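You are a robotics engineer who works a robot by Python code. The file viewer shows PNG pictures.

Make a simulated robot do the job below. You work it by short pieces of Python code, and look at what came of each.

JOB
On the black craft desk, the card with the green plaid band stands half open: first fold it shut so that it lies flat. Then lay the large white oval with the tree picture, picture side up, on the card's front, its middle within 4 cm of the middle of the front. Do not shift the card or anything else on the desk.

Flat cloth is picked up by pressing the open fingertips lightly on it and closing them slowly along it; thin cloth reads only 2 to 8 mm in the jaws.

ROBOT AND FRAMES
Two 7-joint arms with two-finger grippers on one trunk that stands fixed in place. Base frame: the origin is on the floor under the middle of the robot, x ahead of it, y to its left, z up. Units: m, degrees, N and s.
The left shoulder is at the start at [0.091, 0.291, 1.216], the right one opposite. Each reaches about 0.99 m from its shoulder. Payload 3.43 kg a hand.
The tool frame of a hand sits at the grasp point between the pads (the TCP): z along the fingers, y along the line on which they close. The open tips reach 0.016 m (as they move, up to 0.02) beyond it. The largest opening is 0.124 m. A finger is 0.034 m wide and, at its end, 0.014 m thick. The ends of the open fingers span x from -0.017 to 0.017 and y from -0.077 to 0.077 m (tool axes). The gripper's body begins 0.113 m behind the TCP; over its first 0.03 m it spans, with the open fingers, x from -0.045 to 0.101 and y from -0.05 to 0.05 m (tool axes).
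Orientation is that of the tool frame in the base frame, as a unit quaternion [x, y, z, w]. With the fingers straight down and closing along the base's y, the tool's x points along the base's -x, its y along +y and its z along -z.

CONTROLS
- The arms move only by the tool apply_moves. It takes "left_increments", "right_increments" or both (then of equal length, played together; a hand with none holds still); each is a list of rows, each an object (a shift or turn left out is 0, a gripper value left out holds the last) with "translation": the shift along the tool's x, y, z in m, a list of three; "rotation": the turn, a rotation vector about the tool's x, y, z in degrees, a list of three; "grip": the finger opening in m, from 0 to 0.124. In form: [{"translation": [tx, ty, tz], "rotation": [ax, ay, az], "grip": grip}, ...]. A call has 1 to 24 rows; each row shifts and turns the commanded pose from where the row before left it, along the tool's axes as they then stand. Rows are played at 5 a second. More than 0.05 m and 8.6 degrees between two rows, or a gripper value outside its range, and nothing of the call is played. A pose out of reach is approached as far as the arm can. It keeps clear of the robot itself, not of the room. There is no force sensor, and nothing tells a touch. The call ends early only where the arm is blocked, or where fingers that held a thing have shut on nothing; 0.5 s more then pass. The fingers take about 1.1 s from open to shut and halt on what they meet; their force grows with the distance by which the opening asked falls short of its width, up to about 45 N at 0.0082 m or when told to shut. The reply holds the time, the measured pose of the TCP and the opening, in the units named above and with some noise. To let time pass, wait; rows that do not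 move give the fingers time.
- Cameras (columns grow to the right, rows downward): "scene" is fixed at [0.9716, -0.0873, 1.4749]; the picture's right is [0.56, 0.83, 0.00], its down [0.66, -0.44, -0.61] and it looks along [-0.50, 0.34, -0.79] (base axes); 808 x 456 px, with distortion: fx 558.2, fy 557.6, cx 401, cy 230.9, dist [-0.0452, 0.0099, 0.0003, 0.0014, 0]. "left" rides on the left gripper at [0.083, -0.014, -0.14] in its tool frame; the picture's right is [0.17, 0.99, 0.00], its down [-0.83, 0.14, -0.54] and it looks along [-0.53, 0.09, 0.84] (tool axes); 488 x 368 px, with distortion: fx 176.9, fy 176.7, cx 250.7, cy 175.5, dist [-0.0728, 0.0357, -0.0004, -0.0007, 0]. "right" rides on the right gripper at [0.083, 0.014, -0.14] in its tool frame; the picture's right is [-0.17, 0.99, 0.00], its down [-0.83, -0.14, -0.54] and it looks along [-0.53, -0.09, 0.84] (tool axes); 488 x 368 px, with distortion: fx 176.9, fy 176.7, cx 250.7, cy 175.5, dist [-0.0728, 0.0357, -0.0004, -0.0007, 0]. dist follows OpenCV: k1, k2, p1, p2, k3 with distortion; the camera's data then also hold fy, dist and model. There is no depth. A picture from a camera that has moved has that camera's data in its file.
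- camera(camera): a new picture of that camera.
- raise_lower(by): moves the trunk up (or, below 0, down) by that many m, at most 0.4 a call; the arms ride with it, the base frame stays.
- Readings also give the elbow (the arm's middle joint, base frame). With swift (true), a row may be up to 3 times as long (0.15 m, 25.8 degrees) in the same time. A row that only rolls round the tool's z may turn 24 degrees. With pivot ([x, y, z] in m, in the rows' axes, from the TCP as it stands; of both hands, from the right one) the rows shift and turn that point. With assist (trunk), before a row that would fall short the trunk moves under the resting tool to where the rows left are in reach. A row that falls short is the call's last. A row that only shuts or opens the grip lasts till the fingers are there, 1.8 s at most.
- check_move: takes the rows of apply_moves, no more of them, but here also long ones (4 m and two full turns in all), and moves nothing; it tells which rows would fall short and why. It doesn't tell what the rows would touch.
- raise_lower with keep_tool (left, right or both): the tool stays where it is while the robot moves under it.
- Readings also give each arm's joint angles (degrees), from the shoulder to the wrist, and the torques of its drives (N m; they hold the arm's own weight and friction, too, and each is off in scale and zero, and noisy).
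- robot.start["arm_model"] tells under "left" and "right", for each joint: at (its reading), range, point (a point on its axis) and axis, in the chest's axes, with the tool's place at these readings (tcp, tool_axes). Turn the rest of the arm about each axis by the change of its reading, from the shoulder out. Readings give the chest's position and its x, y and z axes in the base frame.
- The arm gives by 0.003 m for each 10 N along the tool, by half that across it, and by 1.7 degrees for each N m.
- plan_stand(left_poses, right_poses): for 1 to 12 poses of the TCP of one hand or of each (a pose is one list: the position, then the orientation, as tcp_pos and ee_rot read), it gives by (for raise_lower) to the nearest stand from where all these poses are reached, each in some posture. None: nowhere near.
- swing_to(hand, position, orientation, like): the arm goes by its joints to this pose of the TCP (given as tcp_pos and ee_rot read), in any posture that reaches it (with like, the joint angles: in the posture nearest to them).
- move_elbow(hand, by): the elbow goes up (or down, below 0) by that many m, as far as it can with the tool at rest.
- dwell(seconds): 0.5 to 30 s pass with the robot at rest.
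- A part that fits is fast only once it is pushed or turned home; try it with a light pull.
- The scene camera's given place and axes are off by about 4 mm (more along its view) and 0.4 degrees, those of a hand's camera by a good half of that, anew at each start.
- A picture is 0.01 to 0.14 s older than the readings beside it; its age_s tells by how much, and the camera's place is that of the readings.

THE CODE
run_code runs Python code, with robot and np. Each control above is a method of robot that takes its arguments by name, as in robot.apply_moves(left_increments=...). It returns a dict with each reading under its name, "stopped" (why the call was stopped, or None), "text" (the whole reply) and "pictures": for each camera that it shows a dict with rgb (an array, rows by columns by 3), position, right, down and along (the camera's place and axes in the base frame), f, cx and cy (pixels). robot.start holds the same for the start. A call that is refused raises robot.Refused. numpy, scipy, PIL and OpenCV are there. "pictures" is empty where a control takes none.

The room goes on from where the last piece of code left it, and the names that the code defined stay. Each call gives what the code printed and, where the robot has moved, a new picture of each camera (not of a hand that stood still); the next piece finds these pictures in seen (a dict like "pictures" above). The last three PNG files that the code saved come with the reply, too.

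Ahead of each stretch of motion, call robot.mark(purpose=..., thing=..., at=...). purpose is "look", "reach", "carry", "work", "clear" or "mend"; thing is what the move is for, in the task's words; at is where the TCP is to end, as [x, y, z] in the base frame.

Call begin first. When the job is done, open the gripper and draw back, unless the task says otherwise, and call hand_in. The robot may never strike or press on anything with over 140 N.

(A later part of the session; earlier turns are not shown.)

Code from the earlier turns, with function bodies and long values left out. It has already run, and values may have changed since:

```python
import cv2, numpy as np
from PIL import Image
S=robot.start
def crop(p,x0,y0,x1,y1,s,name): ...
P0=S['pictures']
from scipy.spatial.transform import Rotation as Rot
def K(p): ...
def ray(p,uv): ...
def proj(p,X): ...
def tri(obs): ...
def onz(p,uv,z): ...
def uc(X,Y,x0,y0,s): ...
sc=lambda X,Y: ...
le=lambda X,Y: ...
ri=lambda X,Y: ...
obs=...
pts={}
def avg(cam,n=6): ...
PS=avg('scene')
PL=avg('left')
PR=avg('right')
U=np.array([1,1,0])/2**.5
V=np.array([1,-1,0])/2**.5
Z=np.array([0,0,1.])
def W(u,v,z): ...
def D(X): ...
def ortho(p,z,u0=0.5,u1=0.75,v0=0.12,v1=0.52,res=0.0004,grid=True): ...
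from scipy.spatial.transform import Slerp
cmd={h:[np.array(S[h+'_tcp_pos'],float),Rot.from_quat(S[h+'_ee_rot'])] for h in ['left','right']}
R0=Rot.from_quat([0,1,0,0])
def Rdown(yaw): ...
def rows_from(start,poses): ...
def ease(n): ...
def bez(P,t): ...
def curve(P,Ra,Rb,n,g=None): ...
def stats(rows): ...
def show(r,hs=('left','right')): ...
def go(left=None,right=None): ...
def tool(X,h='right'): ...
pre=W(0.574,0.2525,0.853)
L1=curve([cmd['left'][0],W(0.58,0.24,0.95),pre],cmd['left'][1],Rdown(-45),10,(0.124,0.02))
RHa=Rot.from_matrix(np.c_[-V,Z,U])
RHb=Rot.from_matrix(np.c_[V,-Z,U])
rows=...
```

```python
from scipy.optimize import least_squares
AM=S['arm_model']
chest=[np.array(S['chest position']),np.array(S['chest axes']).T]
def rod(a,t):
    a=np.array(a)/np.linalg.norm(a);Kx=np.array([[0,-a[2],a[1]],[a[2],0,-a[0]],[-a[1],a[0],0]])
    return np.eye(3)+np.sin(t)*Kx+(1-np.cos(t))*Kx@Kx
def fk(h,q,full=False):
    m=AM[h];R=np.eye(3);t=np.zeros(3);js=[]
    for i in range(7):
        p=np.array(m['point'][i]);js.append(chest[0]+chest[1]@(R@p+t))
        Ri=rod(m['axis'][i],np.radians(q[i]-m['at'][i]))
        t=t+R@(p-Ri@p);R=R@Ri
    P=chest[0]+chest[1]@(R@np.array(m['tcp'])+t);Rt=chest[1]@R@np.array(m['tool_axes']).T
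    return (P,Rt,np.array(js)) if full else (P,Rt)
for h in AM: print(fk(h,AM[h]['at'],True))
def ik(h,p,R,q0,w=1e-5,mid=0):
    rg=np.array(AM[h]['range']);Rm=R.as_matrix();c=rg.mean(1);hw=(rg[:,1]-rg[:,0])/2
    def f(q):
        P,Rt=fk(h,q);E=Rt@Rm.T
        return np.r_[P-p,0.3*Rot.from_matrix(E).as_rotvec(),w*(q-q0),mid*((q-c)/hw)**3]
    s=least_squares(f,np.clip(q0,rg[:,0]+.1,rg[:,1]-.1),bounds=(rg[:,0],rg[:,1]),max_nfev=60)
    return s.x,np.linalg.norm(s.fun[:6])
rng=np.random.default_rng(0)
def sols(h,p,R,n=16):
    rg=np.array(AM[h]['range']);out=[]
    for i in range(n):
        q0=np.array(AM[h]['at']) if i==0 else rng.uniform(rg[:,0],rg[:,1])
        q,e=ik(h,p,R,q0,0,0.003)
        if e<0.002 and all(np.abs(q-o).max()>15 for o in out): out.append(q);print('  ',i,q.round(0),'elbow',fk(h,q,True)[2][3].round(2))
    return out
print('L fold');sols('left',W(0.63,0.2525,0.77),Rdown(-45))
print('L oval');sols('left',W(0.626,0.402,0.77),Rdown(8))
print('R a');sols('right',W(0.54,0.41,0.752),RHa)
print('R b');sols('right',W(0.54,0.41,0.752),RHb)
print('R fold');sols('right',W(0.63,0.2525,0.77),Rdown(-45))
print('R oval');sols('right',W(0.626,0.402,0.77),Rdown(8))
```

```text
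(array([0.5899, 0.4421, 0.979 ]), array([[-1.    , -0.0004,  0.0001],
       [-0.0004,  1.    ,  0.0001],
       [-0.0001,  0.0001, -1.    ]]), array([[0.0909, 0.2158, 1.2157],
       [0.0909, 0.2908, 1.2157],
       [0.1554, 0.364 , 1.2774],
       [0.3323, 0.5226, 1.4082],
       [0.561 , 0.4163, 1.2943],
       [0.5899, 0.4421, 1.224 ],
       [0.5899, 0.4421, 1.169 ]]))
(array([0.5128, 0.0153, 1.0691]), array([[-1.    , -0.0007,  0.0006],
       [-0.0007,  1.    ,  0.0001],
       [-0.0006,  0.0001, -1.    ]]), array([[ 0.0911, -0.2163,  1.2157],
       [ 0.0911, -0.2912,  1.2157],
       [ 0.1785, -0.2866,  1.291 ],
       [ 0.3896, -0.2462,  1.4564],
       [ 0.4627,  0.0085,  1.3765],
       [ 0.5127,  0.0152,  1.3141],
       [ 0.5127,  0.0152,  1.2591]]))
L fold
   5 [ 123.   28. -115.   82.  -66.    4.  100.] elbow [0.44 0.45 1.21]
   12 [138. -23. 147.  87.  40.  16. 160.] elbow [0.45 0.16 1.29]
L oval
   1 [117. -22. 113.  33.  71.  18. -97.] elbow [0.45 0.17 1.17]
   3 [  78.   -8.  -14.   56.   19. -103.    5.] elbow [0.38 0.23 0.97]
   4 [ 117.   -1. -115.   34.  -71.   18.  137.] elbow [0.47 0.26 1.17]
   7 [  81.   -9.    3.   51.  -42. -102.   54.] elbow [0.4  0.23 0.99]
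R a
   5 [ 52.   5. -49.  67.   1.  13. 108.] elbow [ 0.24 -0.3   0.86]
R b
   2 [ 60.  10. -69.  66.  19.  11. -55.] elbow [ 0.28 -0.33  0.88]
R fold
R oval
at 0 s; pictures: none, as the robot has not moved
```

```python
def Rl(yaw,about_x=0,about_y=0): return Rdown(yaw)*Rot.from_euler('xy',[about_x,about_y],degrees=True)
print(D(Rl(-45,-30).as_matrix().T))
for yaw,ax,ay in [(-45,-15,0),(-45,-30,0),(-45,-45,0),(-45,0,-25),(-45,-20,-25),(0,0,-30),(45,0,-30),(45,0,0),(-135,0,0),(-135,0,20)]:
    R=Rl(yaw,ax,ay)
    L1=curve([cmd['left'][0],W(0.58,0.24,0.95),pre],cmd['left'][1],R,10)
    rows=rows_from(cmd['left'],L1+[(W(0.63,0.2525,0.77),R),(W(0.626,0.402,0.77),R)])
    print(yaw,ax,ay,D(R.apply([0,0,1])),robot.check_move(left_increments=rows)['text'])
pose=lambda p,R:list(p)+list(R.as_quat())
print(robot.plan_stand(left_poses=[pose(W(0.63,0.2525,0.77),Rdown(-45)),pose(W(0.626,0.402,0.77),Rdown(8)),pose(W(0.597,0.41,0.77),Rdown(-45))],right_poses=[pose(W(0.54,0.41,0.752),RHa),pose(W(0.54,0.2525,0.752),RHa)]))
def manifold(h,p,R,j,vals,seeds):
    rg=np.array(AM[h]['range']);Rm=R.as_matrix()
    for q0 in seeds:
        q=np.array(q0,float)
        for v in vals:
            def f(x):
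                P,Rt=fk(h,x);return np.r_[P-p,0.3*Rot.from_matrix(Rt@Rm.T).as_rotvec(),0.01*(x[j]-v)]
            s=least_squares(f,q,max_nfev=40);q=s.x
            print('  ',q.round(0),'err %.4f'%np.linalg.norm(s.fun),'margin %.0f'%min((q-rg[:,0]).min(),(rg[:,1]-q).min()),fk(h,q,True)[2][3].round(2))
manifold('left',cmd['left'][0],R0,5,[29,20,10,0,-10,-20,-30,-45,-60],[AM['left']['at']])
print();manifold('left',W(0.63,0.2525,0.77),Rdown(-45),5,[30,20,10,0,-10,-20,-30,-45,-60,-80,-100],[[140,15,-130,82,-50,30,100]])
```

```text
[[-0.    -1.    -0.   ]
 [ 0.866 -0.     0.5  ]
 [ 0.5    0.    -0.866]]
-45 -15 0 [ 0.2588  0.     -0.9659] left hand would fall short: row 7, 8, 9, 10, 11, 12 (row 7: joint 2, 5 at its end (1 is at the shoulder); short by 0.024 m and 4.0 degrees; another posture of the arm reaches the last pose; with assist the robot looks for a place from which the rows are in reach)
-45 -30 0 [ 0.5    0.    -0.866] left hand would fall short: row 6, 7, 8, 9, 10, 11, 12 (row 6: joint 2, 5 at its end (1 is at the shoulder); short by 0.031 m and 6.0 degrees; another posture of the arm reaches the last pose; with assist the robot looks for a place from which the rows are in reach)
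-45 -45 0 [ 0.7071  0.     -0.7071] left hand would fall short: row 5, 6, 7, 8, 9, 10, 11, 12 (row 5: joint 2, 5 at its end (1 is at the shoulder); short by 0.02 m and 5.0 degrees; another posture of the arm reaches the last pose; with assist the robot looks for a place from which the rows are in reach)
-45 0 -25 [-0.      0.4226 -0.9063] left hand would fall short: row 12 (row 12: joint 1, 2 at its end (1 is at the shoulder); short by 0.041 m and 0.0 degrees; another posture of the arm reaches the last pose; with assist the robot looks for a place from which the rows are in reach)
-45 -20 -25 [ 0.342   0.3971 -0.8517] left hand would fall short: row 12 (row 12: joint 1, 2 at its end (1 is at the shoulder); short by 0.075 m and 0.0 degrees; another posture of the arm reaches the last pose; with assist the robot looks for a place from which the rows are in reach)
0 0 -30 [ 0.3536  0.3536 -0.866 ] left hand would fall short: row 12 (row 12: joint 1, 2 at its end (1 is at the shoulder); short by 0.089 m and 0.0 degrees; another posture of the arm reaches the last pose; with assist the robot looks for a place from which the rows are in reach)
45 0 -30 [ 0.5   -0.    -0.866] left hand would fall short: row 5, 6, 7, 8, 9, 10, 11, 12 (row 5: joint 7 at its end (1 is at the shoulder); short by 0.03 m and 6.0 degrees; another posture of the arm reaches the last pose; with assist the robot looks for a place from which the rows are in reach)
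45 0 0 [ 0.  0. -1.] left hand would fall short: row 6, 7, 8, 9, 10, 11, 12 (row 6: joint 5, 7 at its end (1 is at the shoulder); short by 0.028 m and 5.0 degrees; another posture of the arm reaches the last pose; with assist the robot looks for a place from which the rows are in reach)
-135 0 0 [ 0.  0. -1.] left hand would fall short: row 8, 9, 10, 11, 12 (row 8: joint 2, 5 at its end (1 is at the shoulder); short by 0.008 m and 4.0 degrees; another posture of the arm reaches the last pose; with assist the robot looks for a place from which the rows are in reach)
-135 0 20 [ 0.342  -0.     -0.9397] left hand would fall short: row 5, 6, 7, 8, 9, 10, 11, 12 (row 5: joint 2, 5 at its end (1 is at the shoulder); short by 0.007 m and 3.0 degrees; another posture of the arm reaches the last pose; with assist the robot looks for a place from which the rows are in reach)
{'stopped': None, 'text': 'by: -0.3', 'by': -0.3, 'pictures': {}}
   [-14. 141.  30.  97. -58.  29. 138.] err 0.0000 margin 6 [0.33 0.52 1.41]
   [-26. 132.  54.  93. -78.  20. 131.] err 0.0000 margin 6 [0.34 0.56 1.35]
   [-41. 128.  80.  90. -93.  10. 127.] err 0.0000 margin -9 [0.35 0.57 1.28]
   [ -56.  129.  105.   87. -106.   -0.  126.] err 0.0000 margin -22 [0.36 0.57 1.23]
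   [ -68.  133.  126.   83. -118.  -10.  126.] err 0.0000 margin -34 [0.37 0.56 1.18]
   [ -75.  139.  144.   80. -130.  -20.  130.] err 0.0000 margin -46 [0.39 0.53 1.15]
   [ -80.  147.  160.   76. -144.  -30.  136.] err 0.0000 margin -60 [0.41 0.49 1.12]
   [ -79.  164.  186.   66. -180.  -45.  163.] err 0.0091 margin -96 [0.45 0.4  1.11]
   [ -71.  164.  184.   40. -180.  -59.  163.] err 0.0387 margin -96 [0.46 0.4  1.16]

   [ 143.   -2. -179.   85.   -0.   29.  138.] err 0.0203 margin -32 [0.46 0.27 1.32]
   [ 142.   11. -158.   89.  -26.   20.  123.] err 0.0000 margin -11 [0.46 0.35 1.31]
   [ 130.   25. -129.   85.  -55.   10.  106.] err 0.0000 margin 18 [0.45 0.43 1.24]
   [ 119.   29. -107.   81.  -71.    0.   97.] err 0.0000 margin 13 [0.44 0.45 1.19]
   [109.  30. -89.  78. -82. -10.  92.] err 0.0000 margin 2 [0.43 0.46 1.14]
   [101.  29. -72.  75. -92. -20.  88.] err 0.0000 margin -8 [0.42 0.45 1.09]
   [  94.   26.  -57.   72. -100.  -30.   86.] err 0.0000 margin -16 [0.41 0.44 1.06]
   [  87.   20.  -38.   67. -112.  -45.   86.] err 0.0000 margin -28 [0.41 0.4  1.02]
   [  84.   12.  -21.   61. -126.  -60.   89.] err 0.0000 margin -42 [0.4  0.36 1.  ]
   [  87.    2.   -3.   45. -158.  -80.  114.] err 0.0000 margin -74 [0.42 0.3  1.02]
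   [  97.   -2.   -1.   14. -180. -100.  138.] err 0.0104 margin -96 [0.45 0.27 1.08]
at 0 s; pictures: scene
```

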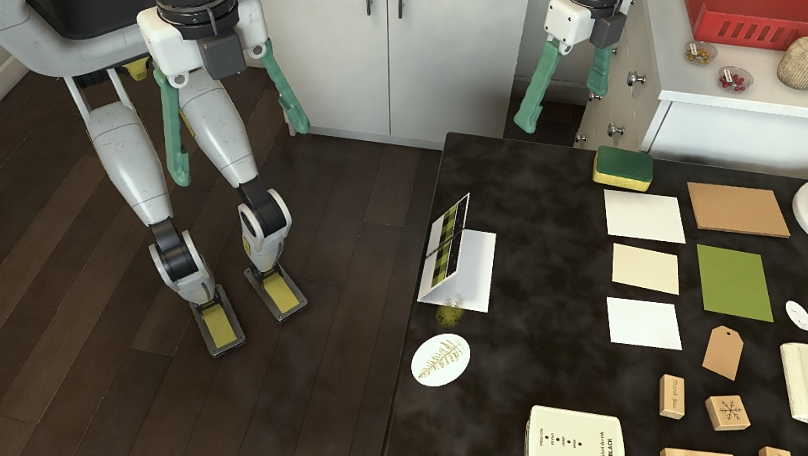

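```python
def RP(pitch):
    a=np.radians(pitch);z=np.cos(a)*U-np.sin(a)*Z
    return Rot.from_matrix(np.c_[V,np.cross(z,V),z])
TIP=np.array([0,0.007,0.009])   # centre of lower fingertip's round end, shut
def tcp_for_tip(u,v,z,pitch): return W(u,v,z)-RP(pitch).apply(TIP)
HU,HZ,CV=0.566,0.750,0.2525
def arc(th,r,off):
    a=np.radians(th);return HU+r*np.cos(a)-off*np.sin(a),HZ+r*np.sin(a)+off*np.cos(a)
PI=40
u,z=arc(59,0.088,0.028);pre=tcp_for_tip(u,CV,z,PI);print(D(pre))
q=np.array([90,10,-80,80,0,10,-60.])
for nm,p,R in [('pre',pre,RP(PI)),('flat',tcp_for_tip(0.645,CV,0.759,PI),RP(PI)),('oval',tcp_for_tip(0.63,0.415,0.759,35),RP(35)),('drag',tcp_for_tip(0.59,0.415,0.759,35),RP(35)),('pinch',W(0.54,0.425,0.751),RP(0)),('place',W(0.54,0.26,0.754),RP(0)),('back',W(0.48,0.26,0.754),RP(0))]:
    q,e=ik('right',p,R,q,0,0.003);print(nm,q.round(0),round(e,4),fk('right',q,True)[2][3].round(2))
    if nm=='pre': qpre=q.copy()
q0=np.array(AM['right']['at'])
path=[]
for e in ease(22):
    P,Rt=fk('right',q0+(qpre-q0)*e);path.append((P,Rot.from_matrix(Rt)))
path[-1]=(pre,RP(PI))
for p in path: print(D(p[0]),D(p[1].apply([0,0,1])))
rest=[(tcp_for_tip(0.645,CV,0.759,PI),RP(PI)),(tcp_for_tip(0.63,0.415,0.759,35),RP(35)),(tcp_for_tip(0.59,0.415,0.759,35),RP(35)),(W(0.50,0.425,0.751),RP(0)),(W(0.54,0.425,0.751),RP(0)),(W(0.54,0.26,0.754),RP(0)),(W(0.48,0.26,0.754),RP(0))]
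rows=rows_from(cmd['right'],path);print(stats(rows));print(robot.check_move(right_increments=rows)['text'])
rows=rows_from(cmd['right'],path[1::2]+rest);print(robot.check_move(right_increments=rows)['text'])
```

```text
[0.5849 0.2525 0.851 ]
pre [ 88.  -3. -77.  86. -33. -54.  -8.] 0.0 [ 0.41 -0.24  1.  ]
flat [ 83. -11. -80.  63. -17. -41. -25.] 0.0 [ 0.38 -0.19  0.99]
oval [ 85.   3. -74.  64. -17. -26. -31.] 0.0 [ 0.4  -0.28  0.99]
drag [ 81.   9. -72.  74. -17. -31. -32.] 0.0 [ 0.38 -0.32  0.97]
pinch [ 61.  10. -69.  65.  18.  12. -54.] 0.0 [ 0.28 -0.33  0.88]
place [ 53.   1. -76.  70.  28.   4. -65.] 0.0 [ 0.23 -0.27  0.86]
back [ 46.   8. -73.  82.  27.   4. -71.] 0.0 [ 0.19 -0.32  0.84]
[0.3808 0.3469 1.0617] [ 0.0198 -0.0121 -0.9997]
[0.3906 0.3399 1.052 ] [ 0.0461 -0.0298 -0.9985]
[0.4027 0.3306 1.0405] [ 0.0795 -0.0533 -0.9954]
[0.4167 0.3191 1.0278] [ 0.1197 -0.083  -0.9893]
[0.4324 0.3053 1.0145] [ 0.1664 -0.1183 -0.9789]
[0.4493 0.2896 1.0014] [ 0.2189 -0.1582 -0.9628]
[0.4671 0.2727 0.989 ] [ 0.2764 -0.2004 -0.9399]
[0.4853 0.2555 0.9779] [ 0.3376 -0.242  -0.9097]
[0.5034 0.2391 0.9685] [ 0.4011 -0.2793 -0.8724]
[0.5211 0.2246 0.9605] [ 0.4652 -0.3084 -0.8297]
[0.5378 0.2131 0.9537] [ 0.5281 -0.326  -0.7841]
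[0.5531 0.2053 0.9473] [ 0.5877 -0.3301 -0.7387]
[0.5665 0.2016 0.9407] [ 0.6417 -0.3198 -0.6971]
[0.5774 0.2018 0.9332] [ 0.6882 -0.2963 -0.6623]
[0.5858 0.2053 0.9244] [ 0.7257 -0.2621 -0.6362]
[0.5913 0.2114 0.9143] [ 0.7533 -0.2206 -0.6196]
[0.5941 0.219  0.9029] [ 0.7711 -0.1755 -0.6121]
[0.5946 0.2271 0.891 ] [ 0.78   -0.1305 -0.612 ]
[0.5932 0.235  0.8791] [ 0.7817 -0.0887 -0.6173]
[0.5907 0.2422 0.8681] [ 0.7784 -0.0522 -0.6256]
[0.5877 0.248  0.8585] [ 0.7725 -0.0224 -0.6346]
[0.5849 0.2525 0.851 ] [ 0.766   0.     -0.6428]
(np.float64(0.02746449669978428), np.float64(15.074228329769777))
every row is in reach
every row is in reach
at 0 s; pictures: scene
```

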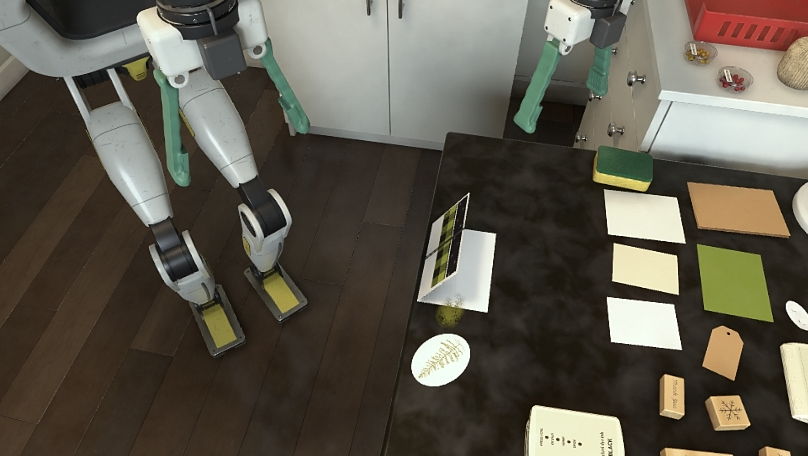

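```python
def trap(n,k=2):
    v=np.minimum(1,np.minimum(np.arange(1,n+1),np.arange(n,0,-1))/(k+1));return np.cumsum(v)/v.sum()
def curve2(P,Ra,Rb,es,g=None,er=None):
    ts=np.linspace(0,1,200);X=np.array([bez(P,t) for t in ts]);s=np.r_[0,np.cumsum(np.linalg.norm(np.diff(X,axis=0),axis=1))];s/=s[-1]
    sl=Slerp([0,1],Rot.concatenate([Ra,Rb]));er=es if er is None else er
    return [(bez(P,np.interp(e,s,ts)),sl(min(f,1)),None if g is None else g[0]+(g[1]-g[0])*min(1,f*1.4)) for e,f in zip(es,er)]
for mid in [W(0.49,0.29,0.95),W(0.52,0.26,0.93),W(0.50,0.33,0.92)]:
    path=curve2([cmd['right'][0],mid,pre],cmd['right'][1],RP(PI),trap(19),(0.124,0))
    rows=rows_from(cmd['right'],path);print(stats(rows));print(robot.check_move(right_increments=rows_from(cmd['right'],path+rest[:5]))['text'])
```

```text
(np.float64(0.01883417473178843), np.float64(8.200766678609126))
right hand would fall short: row 2, 3, 4, 5, 6, 7, 8, 9, 10, 11, 12, 13, 14, 15, 16, 17, 18, 19, 20, 21, 22, 23, 24 (row 2: the arm would meet the robot's body; short by 0.012 m and 5.0 degrees; another posture of the arm reaches the last pose; with assist the robot looks for a place from which the rows are in reach)
(np.float64(0.018919323360583475), np.float64(8.200766678609126))
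right hand would fall short: row 2, 3, 4, 5, 6, 7, 8, 9, 10, 11, 12, 13, 14, 15, 16, 17, 18, 19, 20, 21, 22, 23, 24 (row 2: the arm would meet the robot's body; short by 0.011 m and 5.0 degrees; another posture of the arm reaches the last pose; with assist the robot looks for a place from which the rows are in reach)
(np.float64(0.019042405156625787), np.float64(8.200766678609126))
right hand would fall short: row 2, 3, 4, 5, 6, 7, 8, 9, 10, 11, 12, 13, 14, 15, 16, 17, 18, 19, 20, 21, 22, 23, 24 (row 2: the arm would meet the robot's body; short by 0.012 m and 5.0 degrees; another posture of the arm reaches the last pose; with assist the robot looks for a place from which the rows are in reach)
at 0 s; pictures: scene
```

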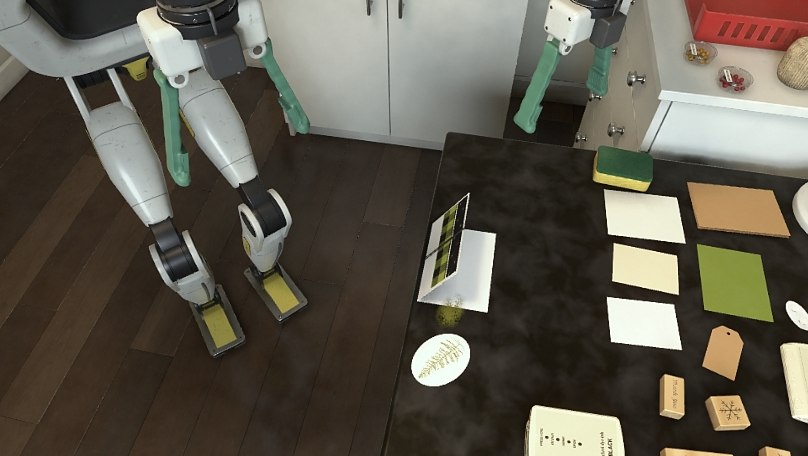

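```python
def approach(mid,n=20,pw=1.0):
    es=trap(n)
    base=curve2([cmd['right'][0],mid,pre],cmd['right'][1],RP(PI),es,(0.124,0))
    out=[]
    for e,b in zip(es,base):
        R=Rot.from_rotvec(V*np.radians(90-PI)*e**pw)*Rdown(135*e)
        out.append((b[0],R,b[2]))
    return out
for mid,pw in [(W(0.51,0.28,0.95),1),(W(0.54,0.26,0.98),1),(W(0.52,0.27,0.96),1.5)]:
    path=approach(mid,20,pw);print(np.degrees((path[-1][1]*RP(PI).inv()).magnitude()))
    rows=rows_from(cmd['right'],path);print(stats(rows));print(robot.check_move(right_increments=rows_from(cmd['right'],path+rest[:4]))['text'])
```

```text
1.4683178036206108e-14
(np.float64(0.017828486159845114), np.float64(7.997188762428645))
right hand would fall short: row 2, 3, 4, 5, 6, 7, 8, 9, 10, 11, 12, 13, 14, 15, 16, 17, 18, 19, 20, 21, 22, 23, 24 (row 2: the arm would meet the robot's body; short by 0.005 m and 2.0 degrees; another posture of the arm reaches the last pose; with assist the robot looks for a place from which the rows are in reach)
1.4683178036206108e-14
(np.float64(0.01828924880031067), np.float64(7.997188762428645))
right hand would fall short: row 2, 3, 4, 5, 6, 7, 8, 9, 10, 11, 12, 13, 14, 15, 16, 17, 18, 19, 20, 21, 22, 23, 24 (row 2: the arm would meet the robot's body; short by 0.007 m and 3.0 degrees; another posture of the arm reaches the last pose; with assist the robot looks for a place from which the rows are in reach)
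1.4683178036206108e-14
(np.float64(0.017942803171485576), np.float64(8.493550686118356))
right hand would fall short: row 2, 3, 4, 5, 6, 7, 8, 9, 10, 11, 12, 13, 14, 15, 16, 17, 18, 19, 20, 21, 22, 23, 24 (row 2: the arm would meet the robot's body; short by 0.011 m and 5.0 degrees; another posture of the arm reaches the last pose; with assist the robot looks for a place from which the rows are in reach)
at 0 s; pictures: scene
```

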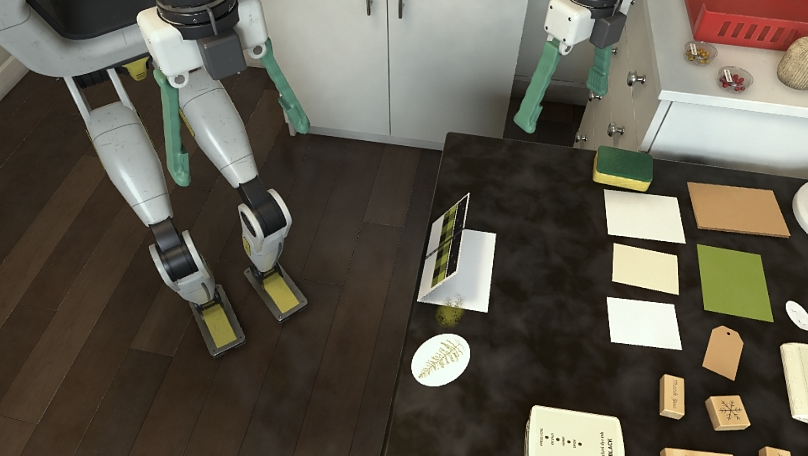

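```python
good=[]
for mid,pw in [(W(0.50,0.33,0.94),1),(W(0.50,0.33,0.93),1.4),(W(0.50,0.29,0.92),1.4),(W(0.52,0.37,0.92),1.2)]:
    path=approach(mid,20,pw)
    rows=rows_from(cmd['right'],path);t=robot.check_move(right_increments=rows_from(cmd['right'],path+rest[:4]))['text'];print(D(mid),pw,stats(rows),t)
    if 'every row' in t: good.append(path)
```

```text
[0.5  0.33 0.94] 1 (np.float64(0.01792497436572309), np.float64(7.997188762428645)) right hand would fall short: row 2, 3, 4, 5, 6, 7, 8, 9, 10, 11, 12, 13, 14, 15, 16, 17, 18, 19, 20, 21, 22, 23, 24 (row 2: the arm would meet the robot's body; short by 0.006 m and 3.0 degrees; another posture of the arm reaches the last pose; with assist the robot looks for a place from which the rows are in reach)
[0.5  0.33 0.93] 1.4 (np.float64(0.017948163493360633), np.float64(8.386617075417346)) right hand would fall short: row 2, 3, 4, 5, 6, 7, 8, 9, 10, 11, 12, 13, 14, 15, 16, 17, 18, 19, 20, 21, 22, 23, 24 (row 2: the arm would meet the robot's body; short by 0.01 m and 4.0 degrees; another posture of the arm reaches the last pose; with assist the robot looks for a place from which the rows are in reach)
[0.5  0.29 0.92] 1.4 (np.float64(0.017801408812314533), np.float64(8.386617075417346)) right hand would fall short: row 2, 3, 4, 5, 6, 7, 8, 9, 10, 11, 12, 13, 14, 15, 16, 17, 18, 19, 20, 21, 22, 23, 24 (row 2: the arm would meet the robot's body; short by 0.01 m and 4.0 degrees; another posture of the arm reaches the last pose; with assist the robot looks for a place from which the rows are in reach)
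[0.52 0.37 0.92] 1.2 (np.float64(0.018548013223822393), np.float64(8.183226339043024)) right hand would fall short: row 2, 3, 4, 5, 6, 7, 8, 9, 10, 11, 12, 13, 14, 15, 16, 17, 18, 19, 20, 21, 22, 23, 24 (row 2: the arm would meet the robot's body; short by 0.01 m and 4.0 degrees; another posture of the arm reaches the last pose; with assist the robot looks for a place from which the rows are in reach)
at 0 s; pictures: scene
```

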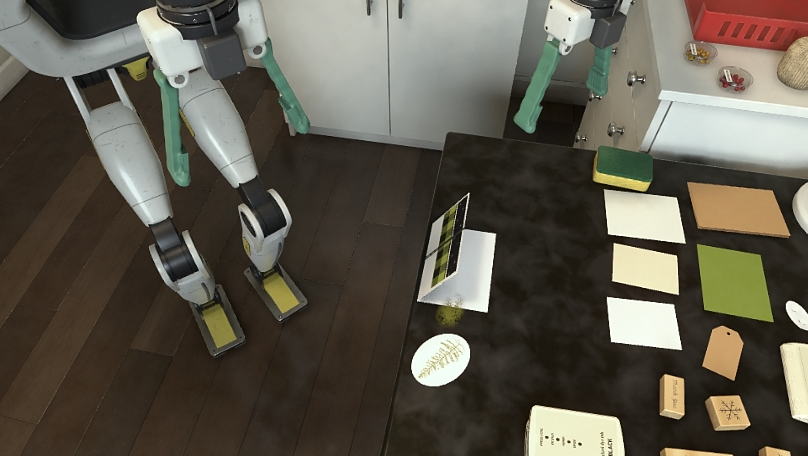

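```python
def approach(mid,es):
    base=curve2([cmd['right'][0],mid,pre],cmd['right'][1],RP(PI),es,(0.124,0))
    return [(b[0],Rot.from_rotvec(V*np.radians(90-PI)*e)*Rdown(-225*e),b[2]) for e,b in zip(es,base)]
path=approach(W(0.51,0.28,0.96),trap(28,1))
rows=rows_from(cmd['right'],path);t=robot.check_move(right_increments=rows_from(cmd['right'],path[1::2]+rest))['text'];print(stats(rows),t)
if 'every row' in t and stats(rows)[1]<8.6:
    robot.mark(purpose='reach',thing='the card with the green plaid band',at=pre.tolist())
    r1=go(right=path[:19]);
    if r1['stopped'] is None:
        r2=go(right=path[19:])
    print(r1['text']);print(r1['pictures'].keys())
    crop(r1['pictures']['right'],0,0,488,368,2,'a.png')
```

```text
(np.float64(0.011910778655681898), np.float64(8.536261014624893)) every row is in reach
t 4.3 stopped None
right uvz [0.5263 0.276  0.9292] cmd [0.5242 0.2775 0.9279] rot err [-0.09  0.01  0.16] w 0.0044
   q [126.6, -5.0, -97.2, 92.5, -60.4, -22.7, -22.3] tau [24.2, -0.21, 8.39, -0.37, 1.18, -0.54, -0.03]
t 6.6 stopped None
right uvz [0.5848 0.2519 0.8515] cmd [0.5849 0.2525 0.851 ] rot err [-0.08 -0.1  -0.09] w 0.0002
   q [102.6, -3.7, -93.6, 86.0, -34.3, -46.5, 14.1] tau [24.28, -4.98, 8.11, 3.13, 1.85, -0.08, -0.03]
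t: 4.3
left_tcp_pos: [0.5902, 0.4421, 0.9805]
left_ee_rot: [0.0, 1.0, 0.0, 0.0]
left_width: 0.1238
left_joint angles: [-13.9, 140.6, 29.7, 96.8, -57.5, 28.8, 138.2]
left_joint torques: [22.65, 7.6, 7.52, -4.04, 0.13, -0.09, -0.03]
left_elbow: [0.3334, 0.525, 1.4088]
right_tcp_pos: [0.5673, 0.177, 0.9292]
right_ee_rot: [0.931, 0.215, 0.249, -0.156]
right_width: 0.0044
right_joint angles: [126.6, -5.0, -97.2, 92.5, -60.4, -22.7, -22.3]
right_joint torques: [24.2, -0.21, 8.39, -0.37, 1.18, -0.54, -0.03]
right_elbow: [0.4695, -0.2261, 1.2382]
right joints allow a turn about the tool's z of: [210.0, -30.0]
trunk travel left (down, up): [-0.37, 0.221]
chest position: [0.074, -0.0003, 1.2268]
chest axes: [[0.8444, 0.0, -0.5357], [0.0, 1.0, 0.0001], [0.5357, -0.0001, 0.8444]]
dict_keys([])
Traceback (most recent call last):
  File "code12", line 13, in <module>
    crop(r1['pictures']['right'],0,0,488,368,2,'a.png')
         ~~~~~~~~~~~~~~^^^^^^^^^
KeyError: 'right'
at 7 s; pictures: scene, right
```

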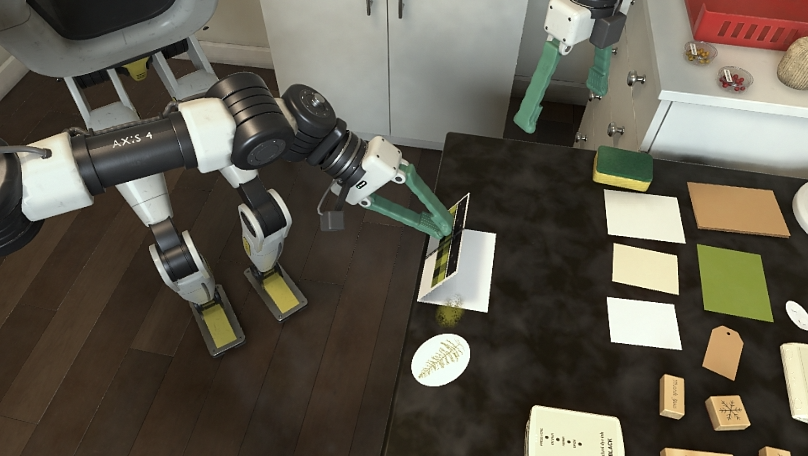

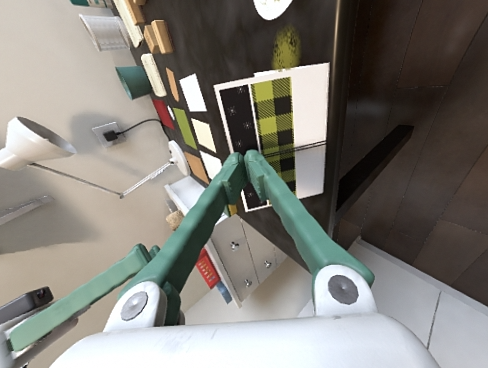

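```python
PR1=avg('right');PS1=avg('scene');PL1=avg('left')
crop(PR1,190,0,390,230,5,'a.png')
crop(PS1,320,130,520,330,5,'b.png')
crop(PL1,0,0,240,200,5,'c.png')
for k in pts: print(k,(proj(PR1,pts[k])[0]-[190,0]+.5)*5-.5)
```

```text
A [679.6311 947.2656]
B [720.1623 298.8792]
C [ 300.0639 1040.3452]
D [165.0613 419.2209]
E [406.8242 831.9551]
F [342.339 353.65 ]
oval [ 492.969  -296.4321]
tip [  711.8203 -1281.3764]
at 7 s; pictures: a.png, b.png, c.png
```

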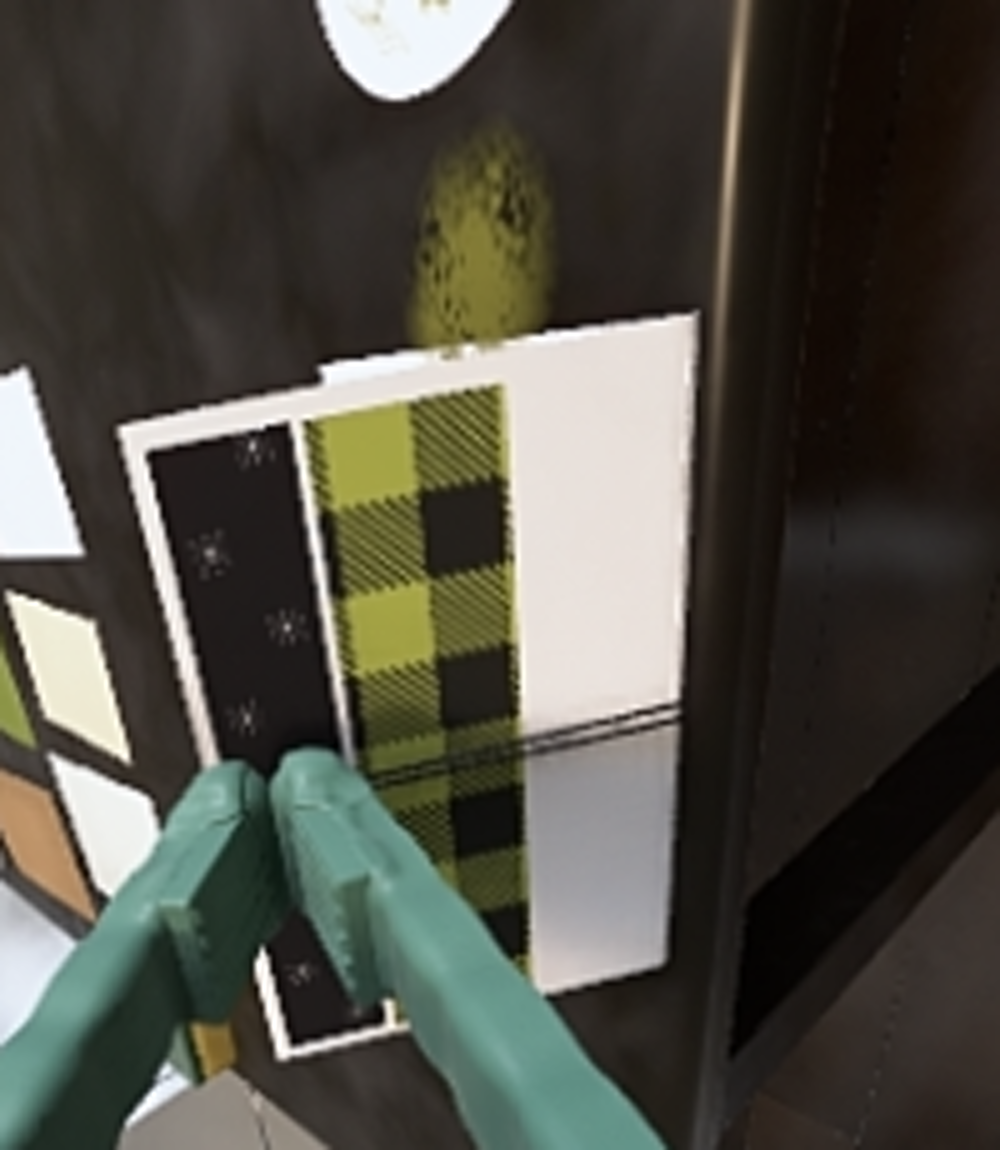

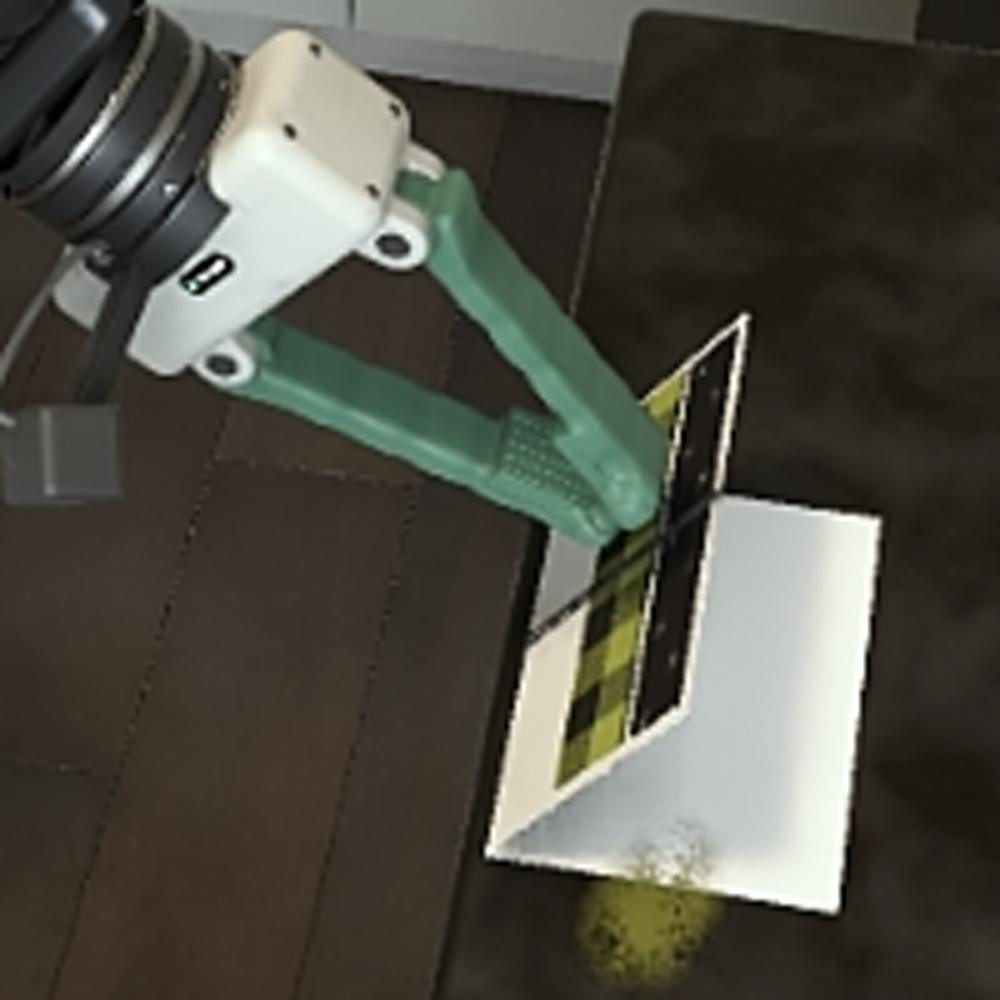

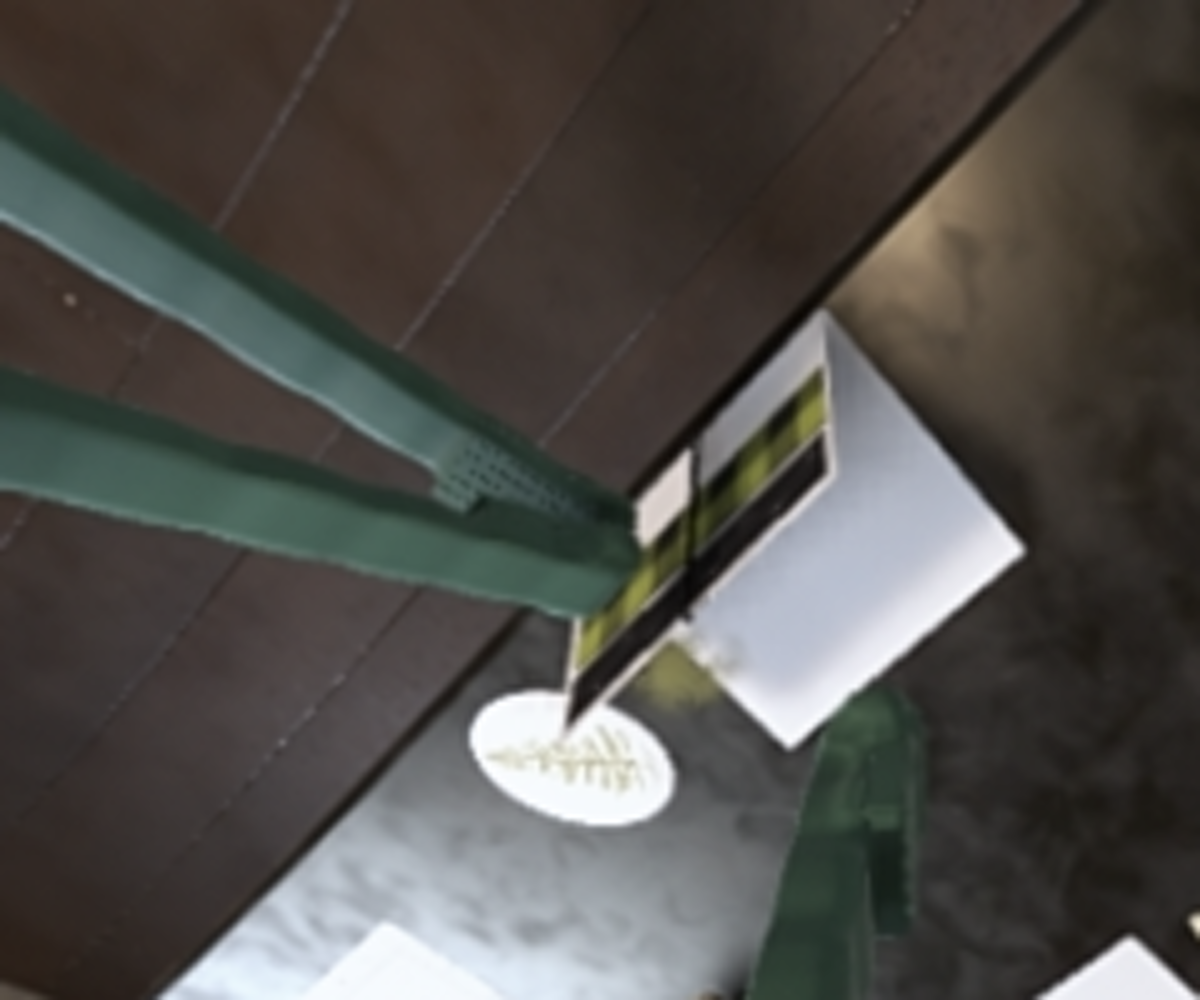

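```python
def tp(r,h='right'): return np.array(r[h+'_tcp_pos']),Rot.from_quat(r[h+'_ee_rot'])
T0=tp(S);T0L=tp(S,'left');T1=tp(r2)
def corr(p,c):
    q=dict(p);M=np.c_[p['right'],p['down'],p['along']]
    u_,_,vt=np.linalg.svd(M);M=u_@vt
    q['position']=p['position']+M@c[:3];M2=M@Rot.from_rotvec(c[3:]).as_matrix()
    q['right'],q['down'],q['along']=M2.T;return q
OB=[]  # cam, pic, key, uv
for k,o in obs.items():
    if k in 'ABCDEF':
        for p,uv in o:
            nm=[n for n in P0 if P0[n] is p][0];OB.append((nm,{'scene':PS,'left':PL,'right':PR}[nm],k,uv))
for k,xy in dict(A=(667,961),B=(698,312),C=(279,1061),D=(117,428),F=(319,367)).items(): OB.append(('right',PR1,k,uc(*xy,190,0,5)))
# paper corners
pap={'w1':[(621,561),(679,562),(1169,524)],'w2':[(822,583),(750,628),(1220,566)],'w3':[(846,719),(693,662),(1162,611)],'w4':[(633,695),(618,604),(1109,574)],
'c1':[(641,400),(790,513),(1279,457)],'c2':[(832,436),(845,591),(1317,511)],'c3':[(836,554),(774,626),(1243,560)],'c4':[(637,512),(713,553),(1200,511)],
'g1':[(892,403),(893,601),(1367,510)],'g2':[(1082,435),(932,661),(1409,555)],'g3':[(1121,636),(823,711),(1274,624)],'g4':[(913,599),(777,656),(1242,587)],
'b1':[(612,239),(911,424),(1423,345)],'b4':[(624,373),(801,497),(1290,440)],'b3':[(857,400),(881,591),(1355,501)]}
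for k,(a,b,c) in pap.items():
    OB+=[('scene',PS,k,uc(*a,400,110,3)),('left',PL,k,uc(*b,0,0,3)),('right',PR,k,uc(*c,0,0,3))]
for k,xy in dict(w1=(85,555),w4=(28,366),c1=(131,766),c4=(94,620),c3=(5,591)).items(): OB.append(('right',PR1,k,uc(*xy,190,0,5)))
# finger pivot pins (sx,sy,pose)
PV=[('right',PR,(1,-1,T0),uc(402,917,0,0,3)),('right',PR,(1,1,T0),uc(1030,869,0,0,3)),
('scene',PS,(-1,-1,T0),uc(247,397,130,0,5)),('scene',PS,(-1,1,T0),uc(638,251,130,0,5)),('scene',PS,(-1,-1,T0L),uc(475,341,500,0,7)),
('scene',PS1,(1,-1,T1),uc(394,244,320,130,5)),('scene',PS1,(1,1,T1),uc(222,362,320,130,5))]
keys=list(pap)
def unpack(x):
    C={'scene':x[:6],'left':x[6:12],'right':x[12:18]};hu,cv,yaw,z,L,Wd,th,zd=x[18:26];pv=x[26:29]
    Rz=Rot.from_euler('z',yaw);o=W(hu,cv,z);e=np.cos(th)*U+np.sin(th)*Z
    X={'A':-L/2*V,'B':L/2*V,'C':-L/2*V+Wd*e,'D':L/2*V+Wd*e,'E':-L/2*V+Wd*U,'F':L/2*V+Wd*U}
    X={k:o+Rz.apply(v) for k,v in X.items()}
    for i,k in enumerate(keys): X[k]=np.r_[x[29+2*i:31+2*i],zd]
    return C,X,pv
def res(x):
    C,X,pv=unpack(x);r=[]
    for nm,p,k,uv in OB: r+=list((proj(corr(p,C[nm]),X[k])[0]-uv)/0.5)
    for nm,p,(sx,sy,T),uv in PV: r+=list((proj(corr(p,C[nm]),T[0]+T[1].apply(pv*[sx,sy,1]))[0]-uv)/0.7)
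    r+=list(C['scene']/[.003,.003,.005,.005,.005,.005])+list(C['left']/[.002,.002,.003,.003,.003,.003])+list(C['right']/[.002,.002,.003,.003,.003,.003])
    return np.array(r)
x0=np.r_[np.zeros(18),0.566,0.2525,0,0.75,0.15,0.105,np.radians(59),0.749,0.016,0.0375,-0.112,np.concatenate([onz(PS,uc(*pap[k][0],400,110,3),0.749)[:2] for k in keys])]
s=least_squares(res,x0,x_scale=0.001,loss='soft_l1');sd=np.sqrt(np.diag(np.linalg.inv(s.jac.T@s.jac)))
print(s.x[:18].reshape(3,6));print(s.x[18:29],'\n',sd[18:29],np.sqrt(np.mean(s.fun**2)))
CC,XX,pv=unpack(s.x)
p=corr(PR1,CC['right'])
for nm,xy in dict(contact=(270,790),lowtip=(310,748),lowout=(362,775),uptip=(235,760),padlow=(368,876),padlow2=(330,885),padup=(190,908)).items():
    o,d=ray(p,uc(*xy,190,0,5));o=T1[1].inv().apply(o-T1[0]);d=T1[1].inv().apply(d);print(nm,[o+d*(x-o[0])/d[0] for x in (0.013,0.017)])
```

```text
[[ 0.0009 -0.0023 -0.0059  0.0028 -0.0011  0.0018]
 [ 0.0009  0.0015 -0.0032 -0.001   0.004  -0.0004]
 [ 0.0033 -0.0023  0.0048 -0.0014  0.0005  0.0018]]
[ 0.567   0.2508  0.006   0.7522  0.1487  0.1059  1.0428  0.7519  0.0132
  0.0385 -0.1064] 
 [0.0008 0.0005 0.0033 0.0011 0.0007 0.0005 0.0053 0.0012 0.0007 0.0003
 0.001 ] 0.8267120051668627
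contact [array([ 0.013 , -0.0011,  0.0067]), array([ 0.017 , -0.0001, -0.0014])]
lowtip [array([0.013 , 0.0062, 0.022 ]), array([0.017 , 0.0068, 0.013 ])]
lowout [array([0.013 , 0.0153, 0.0071]), array([ 0.017 ,  0.0154, -0.0011])]
uptip [array([ 0.013 , -0.0085,  0.0219]), array([ 0.017 , -0.007 ,  0.0129])]
padlow [array([ 0.013 ,  0.0144, -0.0258]), array([ 0.017 ,  0.0145, -0.032 ])]
padlow2 [array([ 0.013 ,  0.0088, -0.0267]), array([ 0.017 ,  0.0093, -0.0329])]
padup [array([ 0.013 , -0.0118, -0.0276]), array([ 0.017 , -0.0102, -0.0337])]
at 7 s; pictures: none, as the robot has not moved
```

```python
HU,HZ,CV=0.567,0.752,0.251
path=[]
for r_,off in [(0.087,0.022),(0.085,0.015),(0.084,0.0085)]:
    u,z=arc(60,r_,off);path.append((tcp_for_tip(u,CV,z,PI),RP(PI),0))
for th in [55,50,45,40,35,30,25,20,15,10.5,6.5,3.5,1.5,0]:
    r_=0.084-0.0085*np.radians(60-th)-0.003*min(1,(60-th)/25)
    u,z=arc(th,r_,0.0085);path.append((tcp_for_tip(u,CV,z,PI),RP(PI),0))
print(u,z)
robot.mark(purpose='work',thing='the card with the green plaid band',at=path[-1][0].tolist())
r3=go(right=path)
PR2=avg('right',3);PS2=avg('scene',3);PL2=avg('left',3)
crop(PR2,150,0,390,260,4,'a.png')
crop(PS2,360,180,560,400,5,'b.png')
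crop(PL2,40,20,240,200,5,'c.png')
```

```text
0.6390988208148288 0.7605
t 10.3 stopped None
right uvz [0.6363 0.2495 0.7717] cmd [0.6367 0.251  0.7716] rot err [-0.06 -0.21  0.16] w 0.0002
   q [98.4, -12.0, -102.0, 64.7, -20.2, -35.7, 5.3] tau [23.99, -6.92, 7.37, 2.89, 1.9, 0.08, -0.01]
at 10 s; pictures: scene, right, a.png, b.png, c.png
```

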